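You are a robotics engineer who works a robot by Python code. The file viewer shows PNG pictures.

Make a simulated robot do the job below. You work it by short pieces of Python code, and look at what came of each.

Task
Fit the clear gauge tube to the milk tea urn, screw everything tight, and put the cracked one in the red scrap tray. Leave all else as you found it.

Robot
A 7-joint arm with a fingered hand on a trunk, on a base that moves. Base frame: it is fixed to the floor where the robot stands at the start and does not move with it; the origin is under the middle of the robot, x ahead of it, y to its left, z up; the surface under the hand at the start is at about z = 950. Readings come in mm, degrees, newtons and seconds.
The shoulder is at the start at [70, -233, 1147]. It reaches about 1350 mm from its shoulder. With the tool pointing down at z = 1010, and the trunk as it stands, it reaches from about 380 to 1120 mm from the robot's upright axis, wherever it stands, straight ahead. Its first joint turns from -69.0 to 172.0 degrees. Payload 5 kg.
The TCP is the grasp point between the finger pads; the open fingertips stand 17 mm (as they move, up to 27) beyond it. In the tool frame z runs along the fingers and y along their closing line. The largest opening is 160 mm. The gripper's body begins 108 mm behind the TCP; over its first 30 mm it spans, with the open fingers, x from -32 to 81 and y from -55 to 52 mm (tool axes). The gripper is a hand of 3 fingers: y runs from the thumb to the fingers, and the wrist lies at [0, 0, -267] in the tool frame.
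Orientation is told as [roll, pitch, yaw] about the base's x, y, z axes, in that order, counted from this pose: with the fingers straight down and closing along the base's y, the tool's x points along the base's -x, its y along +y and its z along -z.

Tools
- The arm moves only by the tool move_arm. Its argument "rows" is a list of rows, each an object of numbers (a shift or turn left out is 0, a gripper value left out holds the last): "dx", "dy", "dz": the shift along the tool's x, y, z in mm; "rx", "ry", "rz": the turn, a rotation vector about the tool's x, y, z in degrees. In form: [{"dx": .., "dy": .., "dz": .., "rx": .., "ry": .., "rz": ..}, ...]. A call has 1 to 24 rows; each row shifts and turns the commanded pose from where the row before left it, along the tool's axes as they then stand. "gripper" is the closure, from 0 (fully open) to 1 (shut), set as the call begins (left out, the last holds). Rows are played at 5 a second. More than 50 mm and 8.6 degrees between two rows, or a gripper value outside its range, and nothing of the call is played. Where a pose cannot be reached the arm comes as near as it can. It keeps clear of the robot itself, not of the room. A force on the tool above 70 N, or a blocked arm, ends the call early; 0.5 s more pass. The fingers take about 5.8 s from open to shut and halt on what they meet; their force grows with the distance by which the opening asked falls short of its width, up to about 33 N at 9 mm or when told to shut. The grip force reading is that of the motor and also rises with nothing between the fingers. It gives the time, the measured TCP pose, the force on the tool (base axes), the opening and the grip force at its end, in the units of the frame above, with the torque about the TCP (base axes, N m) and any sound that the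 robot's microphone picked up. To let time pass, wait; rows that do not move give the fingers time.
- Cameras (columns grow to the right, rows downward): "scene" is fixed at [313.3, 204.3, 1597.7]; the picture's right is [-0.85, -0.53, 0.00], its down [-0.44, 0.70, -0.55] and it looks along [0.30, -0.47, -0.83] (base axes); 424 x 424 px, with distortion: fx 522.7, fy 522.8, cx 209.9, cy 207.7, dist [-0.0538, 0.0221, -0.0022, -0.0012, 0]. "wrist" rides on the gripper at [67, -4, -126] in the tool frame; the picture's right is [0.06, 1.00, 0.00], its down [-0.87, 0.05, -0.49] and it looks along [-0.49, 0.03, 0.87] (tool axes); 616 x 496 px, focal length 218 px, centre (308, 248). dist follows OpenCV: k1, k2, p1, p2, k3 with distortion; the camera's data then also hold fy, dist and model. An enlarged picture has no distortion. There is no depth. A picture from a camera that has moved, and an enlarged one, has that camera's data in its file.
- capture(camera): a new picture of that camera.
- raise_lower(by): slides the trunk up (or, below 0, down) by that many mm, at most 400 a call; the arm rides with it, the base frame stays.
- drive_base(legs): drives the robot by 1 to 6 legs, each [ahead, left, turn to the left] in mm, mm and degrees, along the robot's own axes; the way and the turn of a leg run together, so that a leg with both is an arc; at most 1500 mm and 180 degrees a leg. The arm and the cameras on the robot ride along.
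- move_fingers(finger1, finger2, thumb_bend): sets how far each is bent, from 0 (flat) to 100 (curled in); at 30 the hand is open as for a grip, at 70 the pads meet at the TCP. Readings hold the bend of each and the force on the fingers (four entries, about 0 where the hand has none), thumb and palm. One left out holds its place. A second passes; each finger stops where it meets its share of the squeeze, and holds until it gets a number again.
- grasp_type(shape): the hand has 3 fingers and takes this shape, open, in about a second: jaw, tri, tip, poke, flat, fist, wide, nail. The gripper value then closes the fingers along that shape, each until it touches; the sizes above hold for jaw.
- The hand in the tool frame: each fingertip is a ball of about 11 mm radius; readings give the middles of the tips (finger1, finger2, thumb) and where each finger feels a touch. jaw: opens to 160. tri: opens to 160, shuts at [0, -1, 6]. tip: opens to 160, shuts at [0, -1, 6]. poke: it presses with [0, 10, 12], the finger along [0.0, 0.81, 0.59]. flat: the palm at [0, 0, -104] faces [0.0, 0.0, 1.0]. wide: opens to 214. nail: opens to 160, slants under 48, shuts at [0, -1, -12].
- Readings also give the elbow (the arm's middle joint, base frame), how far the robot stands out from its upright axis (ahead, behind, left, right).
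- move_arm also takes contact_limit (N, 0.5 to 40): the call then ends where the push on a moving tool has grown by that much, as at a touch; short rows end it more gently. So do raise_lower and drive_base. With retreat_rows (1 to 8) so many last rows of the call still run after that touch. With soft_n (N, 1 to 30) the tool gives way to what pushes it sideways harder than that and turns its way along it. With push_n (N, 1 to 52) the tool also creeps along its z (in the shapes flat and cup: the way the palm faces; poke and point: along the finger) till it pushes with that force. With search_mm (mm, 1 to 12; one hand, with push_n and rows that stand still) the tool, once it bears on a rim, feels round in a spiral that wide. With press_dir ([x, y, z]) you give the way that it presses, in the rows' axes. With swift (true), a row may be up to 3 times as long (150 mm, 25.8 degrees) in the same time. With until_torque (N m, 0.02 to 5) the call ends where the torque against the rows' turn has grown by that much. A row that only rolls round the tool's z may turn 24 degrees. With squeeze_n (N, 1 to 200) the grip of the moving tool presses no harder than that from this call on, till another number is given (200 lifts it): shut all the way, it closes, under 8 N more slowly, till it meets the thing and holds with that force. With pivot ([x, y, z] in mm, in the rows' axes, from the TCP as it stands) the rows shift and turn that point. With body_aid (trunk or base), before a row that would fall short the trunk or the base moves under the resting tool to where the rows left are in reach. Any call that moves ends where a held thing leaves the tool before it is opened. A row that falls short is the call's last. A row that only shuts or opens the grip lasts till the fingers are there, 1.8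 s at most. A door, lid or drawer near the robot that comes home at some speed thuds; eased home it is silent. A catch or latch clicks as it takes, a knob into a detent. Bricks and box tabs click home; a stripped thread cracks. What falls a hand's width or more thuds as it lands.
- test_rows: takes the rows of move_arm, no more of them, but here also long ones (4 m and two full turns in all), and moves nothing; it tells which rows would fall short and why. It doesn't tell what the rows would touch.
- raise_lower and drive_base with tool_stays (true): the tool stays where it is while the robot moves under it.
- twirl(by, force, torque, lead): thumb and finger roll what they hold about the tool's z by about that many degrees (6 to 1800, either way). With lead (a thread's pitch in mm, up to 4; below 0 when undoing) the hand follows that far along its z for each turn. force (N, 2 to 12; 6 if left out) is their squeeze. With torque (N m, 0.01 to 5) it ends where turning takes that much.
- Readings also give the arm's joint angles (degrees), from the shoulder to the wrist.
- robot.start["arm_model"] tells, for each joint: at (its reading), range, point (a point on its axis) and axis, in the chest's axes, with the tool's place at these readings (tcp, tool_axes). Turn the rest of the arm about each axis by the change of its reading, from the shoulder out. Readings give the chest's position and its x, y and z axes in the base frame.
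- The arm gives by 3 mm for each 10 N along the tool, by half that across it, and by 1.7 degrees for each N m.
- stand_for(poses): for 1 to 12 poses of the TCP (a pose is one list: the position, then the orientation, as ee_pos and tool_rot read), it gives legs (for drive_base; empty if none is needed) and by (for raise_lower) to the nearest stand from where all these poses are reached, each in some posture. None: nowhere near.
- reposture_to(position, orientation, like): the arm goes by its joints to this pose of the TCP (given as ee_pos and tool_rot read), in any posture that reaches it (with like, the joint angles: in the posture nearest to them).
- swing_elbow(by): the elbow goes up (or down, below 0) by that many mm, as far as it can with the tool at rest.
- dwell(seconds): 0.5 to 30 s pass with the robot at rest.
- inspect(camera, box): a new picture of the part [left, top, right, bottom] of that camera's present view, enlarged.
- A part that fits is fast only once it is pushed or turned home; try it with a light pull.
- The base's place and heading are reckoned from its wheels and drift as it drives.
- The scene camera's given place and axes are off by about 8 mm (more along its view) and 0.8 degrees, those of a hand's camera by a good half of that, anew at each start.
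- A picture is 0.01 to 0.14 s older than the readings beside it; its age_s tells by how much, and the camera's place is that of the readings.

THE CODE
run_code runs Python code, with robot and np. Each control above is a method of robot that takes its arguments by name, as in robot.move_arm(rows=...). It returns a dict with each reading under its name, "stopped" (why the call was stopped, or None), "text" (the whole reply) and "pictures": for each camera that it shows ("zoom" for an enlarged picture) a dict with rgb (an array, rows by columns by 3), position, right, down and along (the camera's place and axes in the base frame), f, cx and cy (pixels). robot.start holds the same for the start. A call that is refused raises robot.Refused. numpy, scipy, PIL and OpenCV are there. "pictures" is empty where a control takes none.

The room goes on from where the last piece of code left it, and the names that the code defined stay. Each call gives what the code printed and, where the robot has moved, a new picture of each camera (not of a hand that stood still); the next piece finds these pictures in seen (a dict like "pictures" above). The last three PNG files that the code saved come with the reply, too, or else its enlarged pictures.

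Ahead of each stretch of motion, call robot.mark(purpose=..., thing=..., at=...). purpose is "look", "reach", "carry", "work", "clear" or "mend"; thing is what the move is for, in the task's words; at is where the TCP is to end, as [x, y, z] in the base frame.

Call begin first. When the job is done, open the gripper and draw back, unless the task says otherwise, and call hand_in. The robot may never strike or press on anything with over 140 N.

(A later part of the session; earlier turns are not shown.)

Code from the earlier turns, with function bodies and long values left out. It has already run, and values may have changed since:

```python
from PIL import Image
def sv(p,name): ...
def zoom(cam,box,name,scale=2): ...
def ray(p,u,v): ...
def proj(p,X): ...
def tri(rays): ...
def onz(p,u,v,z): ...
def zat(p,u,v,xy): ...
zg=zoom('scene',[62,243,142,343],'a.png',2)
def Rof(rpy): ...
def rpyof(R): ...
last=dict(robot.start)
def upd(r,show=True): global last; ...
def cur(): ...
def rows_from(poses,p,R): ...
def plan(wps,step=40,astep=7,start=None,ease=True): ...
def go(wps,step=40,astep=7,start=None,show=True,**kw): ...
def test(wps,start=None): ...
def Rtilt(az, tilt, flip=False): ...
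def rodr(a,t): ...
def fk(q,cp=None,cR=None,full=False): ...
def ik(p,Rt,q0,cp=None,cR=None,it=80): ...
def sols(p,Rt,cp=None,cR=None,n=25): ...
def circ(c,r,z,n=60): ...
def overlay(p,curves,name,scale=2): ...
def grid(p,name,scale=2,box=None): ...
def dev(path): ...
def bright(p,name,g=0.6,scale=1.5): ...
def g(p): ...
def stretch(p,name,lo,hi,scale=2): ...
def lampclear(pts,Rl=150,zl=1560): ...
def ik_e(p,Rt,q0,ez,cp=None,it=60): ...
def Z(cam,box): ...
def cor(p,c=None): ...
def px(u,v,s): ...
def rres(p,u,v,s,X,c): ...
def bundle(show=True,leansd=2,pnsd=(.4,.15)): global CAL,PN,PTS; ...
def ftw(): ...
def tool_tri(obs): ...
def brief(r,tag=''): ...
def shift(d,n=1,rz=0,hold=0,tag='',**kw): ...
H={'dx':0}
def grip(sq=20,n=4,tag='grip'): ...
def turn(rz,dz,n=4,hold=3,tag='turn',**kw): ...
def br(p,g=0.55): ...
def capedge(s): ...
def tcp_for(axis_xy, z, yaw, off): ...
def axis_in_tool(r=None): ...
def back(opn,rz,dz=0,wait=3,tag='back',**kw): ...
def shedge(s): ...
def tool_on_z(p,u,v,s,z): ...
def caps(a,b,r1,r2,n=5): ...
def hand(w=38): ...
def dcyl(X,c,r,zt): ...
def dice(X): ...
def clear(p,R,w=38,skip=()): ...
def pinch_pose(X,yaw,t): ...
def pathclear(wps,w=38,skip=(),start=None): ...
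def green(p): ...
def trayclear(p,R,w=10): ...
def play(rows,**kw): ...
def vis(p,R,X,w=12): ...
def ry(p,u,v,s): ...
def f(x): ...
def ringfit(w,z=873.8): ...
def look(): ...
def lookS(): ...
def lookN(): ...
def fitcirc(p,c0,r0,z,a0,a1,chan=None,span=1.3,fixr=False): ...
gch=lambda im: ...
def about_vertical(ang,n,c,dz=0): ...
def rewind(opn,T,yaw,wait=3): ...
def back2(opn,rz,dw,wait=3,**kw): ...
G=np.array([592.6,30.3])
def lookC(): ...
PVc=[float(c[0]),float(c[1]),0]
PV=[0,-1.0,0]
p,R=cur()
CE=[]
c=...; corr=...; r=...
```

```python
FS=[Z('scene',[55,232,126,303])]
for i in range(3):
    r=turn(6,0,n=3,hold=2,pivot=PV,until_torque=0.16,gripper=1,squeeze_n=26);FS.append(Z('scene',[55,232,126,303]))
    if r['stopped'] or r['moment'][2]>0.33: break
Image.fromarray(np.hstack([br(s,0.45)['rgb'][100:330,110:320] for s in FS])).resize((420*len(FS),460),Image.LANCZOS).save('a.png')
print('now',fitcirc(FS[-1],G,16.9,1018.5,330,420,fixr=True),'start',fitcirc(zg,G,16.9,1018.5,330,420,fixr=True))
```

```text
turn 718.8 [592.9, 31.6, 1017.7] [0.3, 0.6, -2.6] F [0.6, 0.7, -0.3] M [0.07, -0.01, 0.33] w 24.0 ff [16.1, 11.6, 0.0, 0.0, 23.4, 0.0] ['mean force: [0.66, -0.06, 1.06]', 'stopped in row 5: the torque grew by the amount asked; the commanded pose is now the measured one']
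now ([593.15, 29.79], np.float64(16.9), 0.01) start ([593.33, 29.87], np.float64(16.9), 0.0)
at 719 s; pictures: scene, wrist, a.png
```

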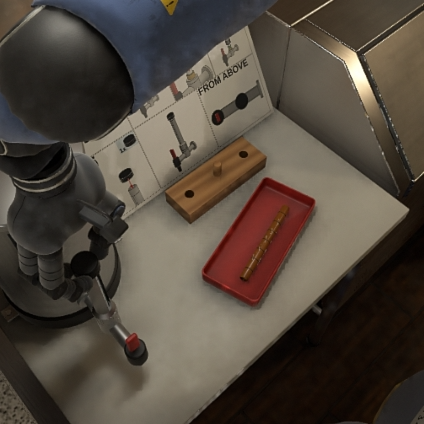

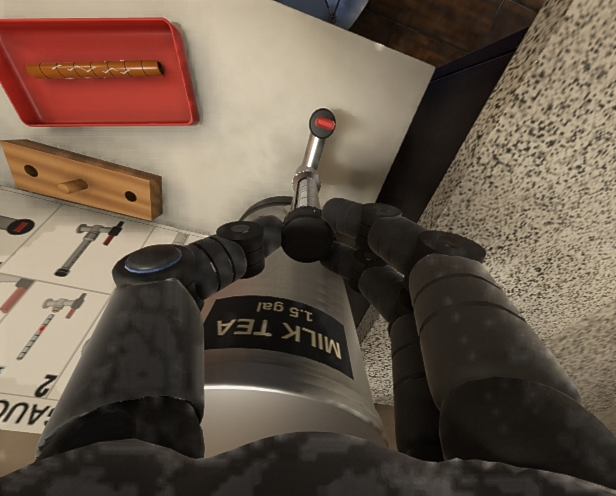

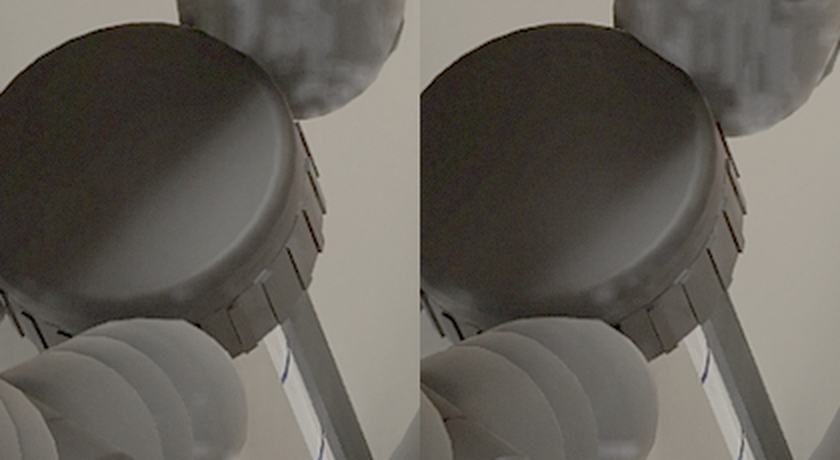

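```python
print(cur())
robot.mark(purpose='clear',thing='gauge cap',at=[490,-60,1080])
r=robot.move_arm(rows=[H]*4,gripper=0.72)
brief(r)
print(r['text'])
```

```text
(array([ 592.9,   31.6, 1017.7]), array([[-1.,  0., -0.],
       [ 0.,  1.,  0.],
       [ 0.,  0., -1.]]))
 720.5 [592.1, 31.4, 1017.5] [0.1, 0.6, -3.2] F [0.8, -0.6, 0.7] M [0.0, 0.0, -0.02] w 45.5 ff [0.1, 0.0, 0.1, 0.1, 0.0, 0.0] ['mean force: [0.23, 0.38, 0.17]']
clock: 720.5
ee_pos: [592.1, 31.4, 1017.5]
tool_rot: [0.1, 0.6, -3.2]
wrist_force: [0.8, -0.6, 0.7]
mean force: [0.23, 0.38, 0.17]
moment: [0.0, 0.0, -0.02]
gripper_width: 45.5
grip_force: 0.1
shape: tip
bend: [59.0, 59.0, 59.0]
finger forces: [0.1, 0.0, 0.1, 0.1, 0.0, 0.0]
fingertips: [[14.4, 32.7, 5.3], [-14.8, 34.0, 6.8], [0.3, -35.0, 5.1]]
joint angles: [144.9, 17.4, -112.5, 111.6, -65.6, 47.1, 97.1]
elbow: [398.0, -365.8, 1443.9]
joints allow a turn about the tool's z of: [80.0, -280.0]
trunk travel left (down, up): [-395.0, 545.0]
robot x, y, heading: [-1.9, 3.1, 0.1]
stands out: [651.0, 280.0, 280.0, 455.0]
chest position: [4.6, -2.5, 1004.6]
chest axes: [[1.0, 0.0, -0.0036], [0.0, 1.0, 0.0023], [0.0036, -0.0023, 1.0]]
stops so far: 1
at 721 s; pictures: scene, wrist
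```

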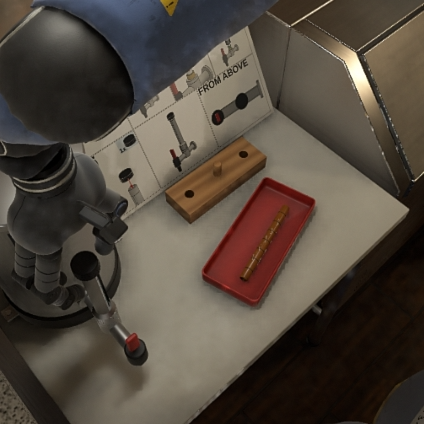

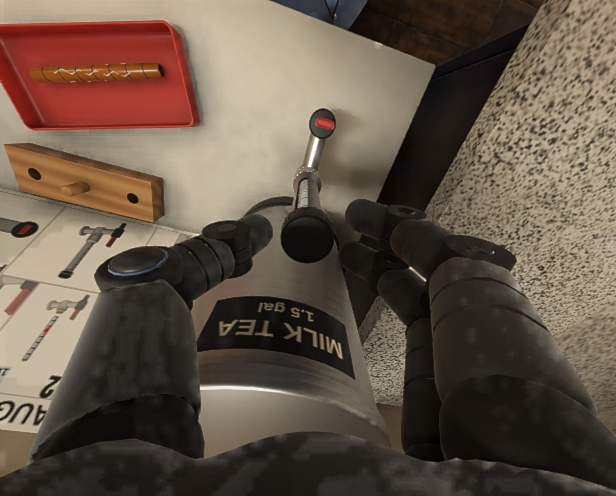

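```python
robot.mark(purpose='clear',thing='gauge cap',at=[490,-40,1075])
upd(r,False)
rows,_=plan([([591,31.4,1062],[0,0,-3]),([550,10,1070],[0,0,-8]),([490,-40,1075],[0,0,-15])],25,5,None)
print(len(rows)); print(robot.test_rows(rows=rows)['text'])
r=go([([591,31.4,1062],[0,0,-3]),([550,10,1070],[0,0,-8])],step=20,astep=5,show=False)
brief(r)
if r['stopped'] is None and np.linalg.norm(r['wrist_force'])<5:
    r=go([([490,-40,1075],[0,0,-15])],step=15,astep=5,show=False,gripper=0.0)
    brief(r)
    print(r['elbow'])
```

```text
8
every row is in reach
fingertips at the last pose, as now bent (base frame): [[485.0, -5.0, 1069.0], [514.0, -13.0, 1069.0], [482.0, -74.0, 1070.0]]
 722.3 [552.9, 9.7, 1069.3] [0.0, 0.2, -7.5] F [-0.5, 0.1, -0.8] M [0.01, -0.01, 0.02] w 45.2 ff [0.0, 0.1, 0.0, 0.0, 0.0, 0.0] []
 724.2 [487.6, -39.2, 1075.3] [0.3, -0.1, -15.4] F [-1.0, 1.1, -0.4] M [0.0, 0.04, -0.04] w 159.5 ff [0.0, 0.0, 0.0, 0.1, 0.0, 0.0] []
[317.7, -458.7, 1455.4]
at 724 s; pictures: scene, wrist
```

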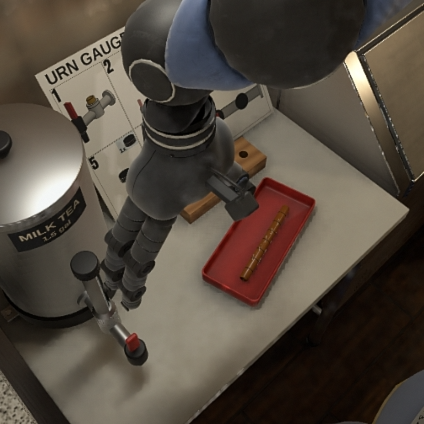

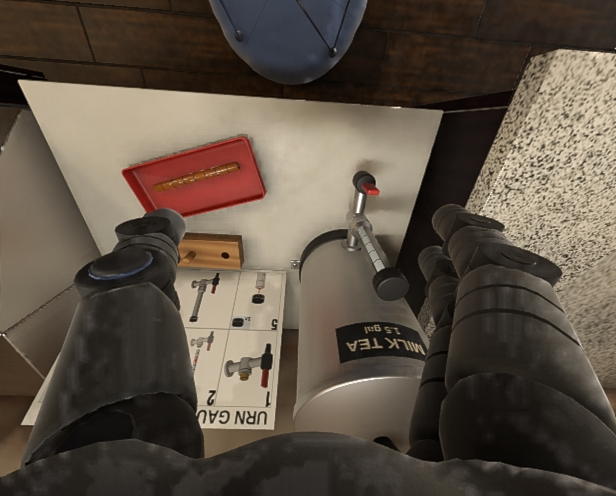

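```python
Z('scene',[50,235,190,375])
Z('wrist',[290,160,440,310])
Z('scene',[170,150,340,320])
```

```text
at 724 s; pictures: 617_zoom.png, 618_zoom.png, 619_zoom.png
```

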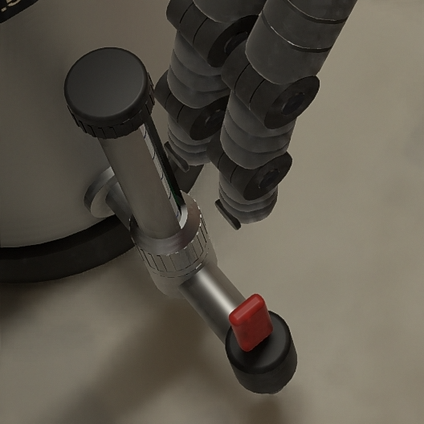

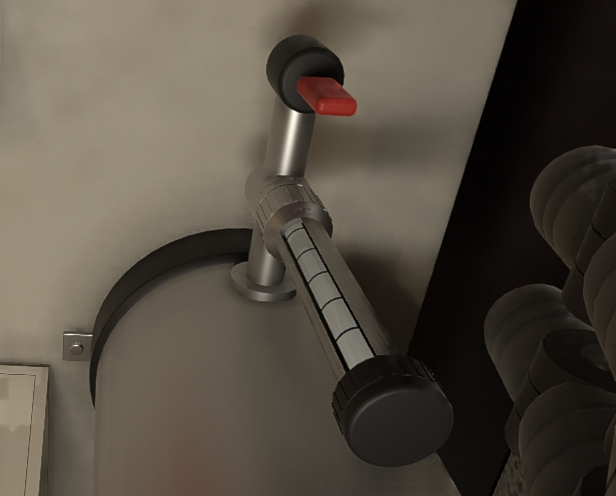

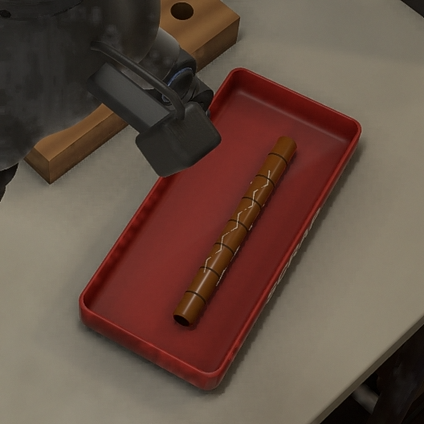

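Request:
hand_in()

```text
Handed in.
```

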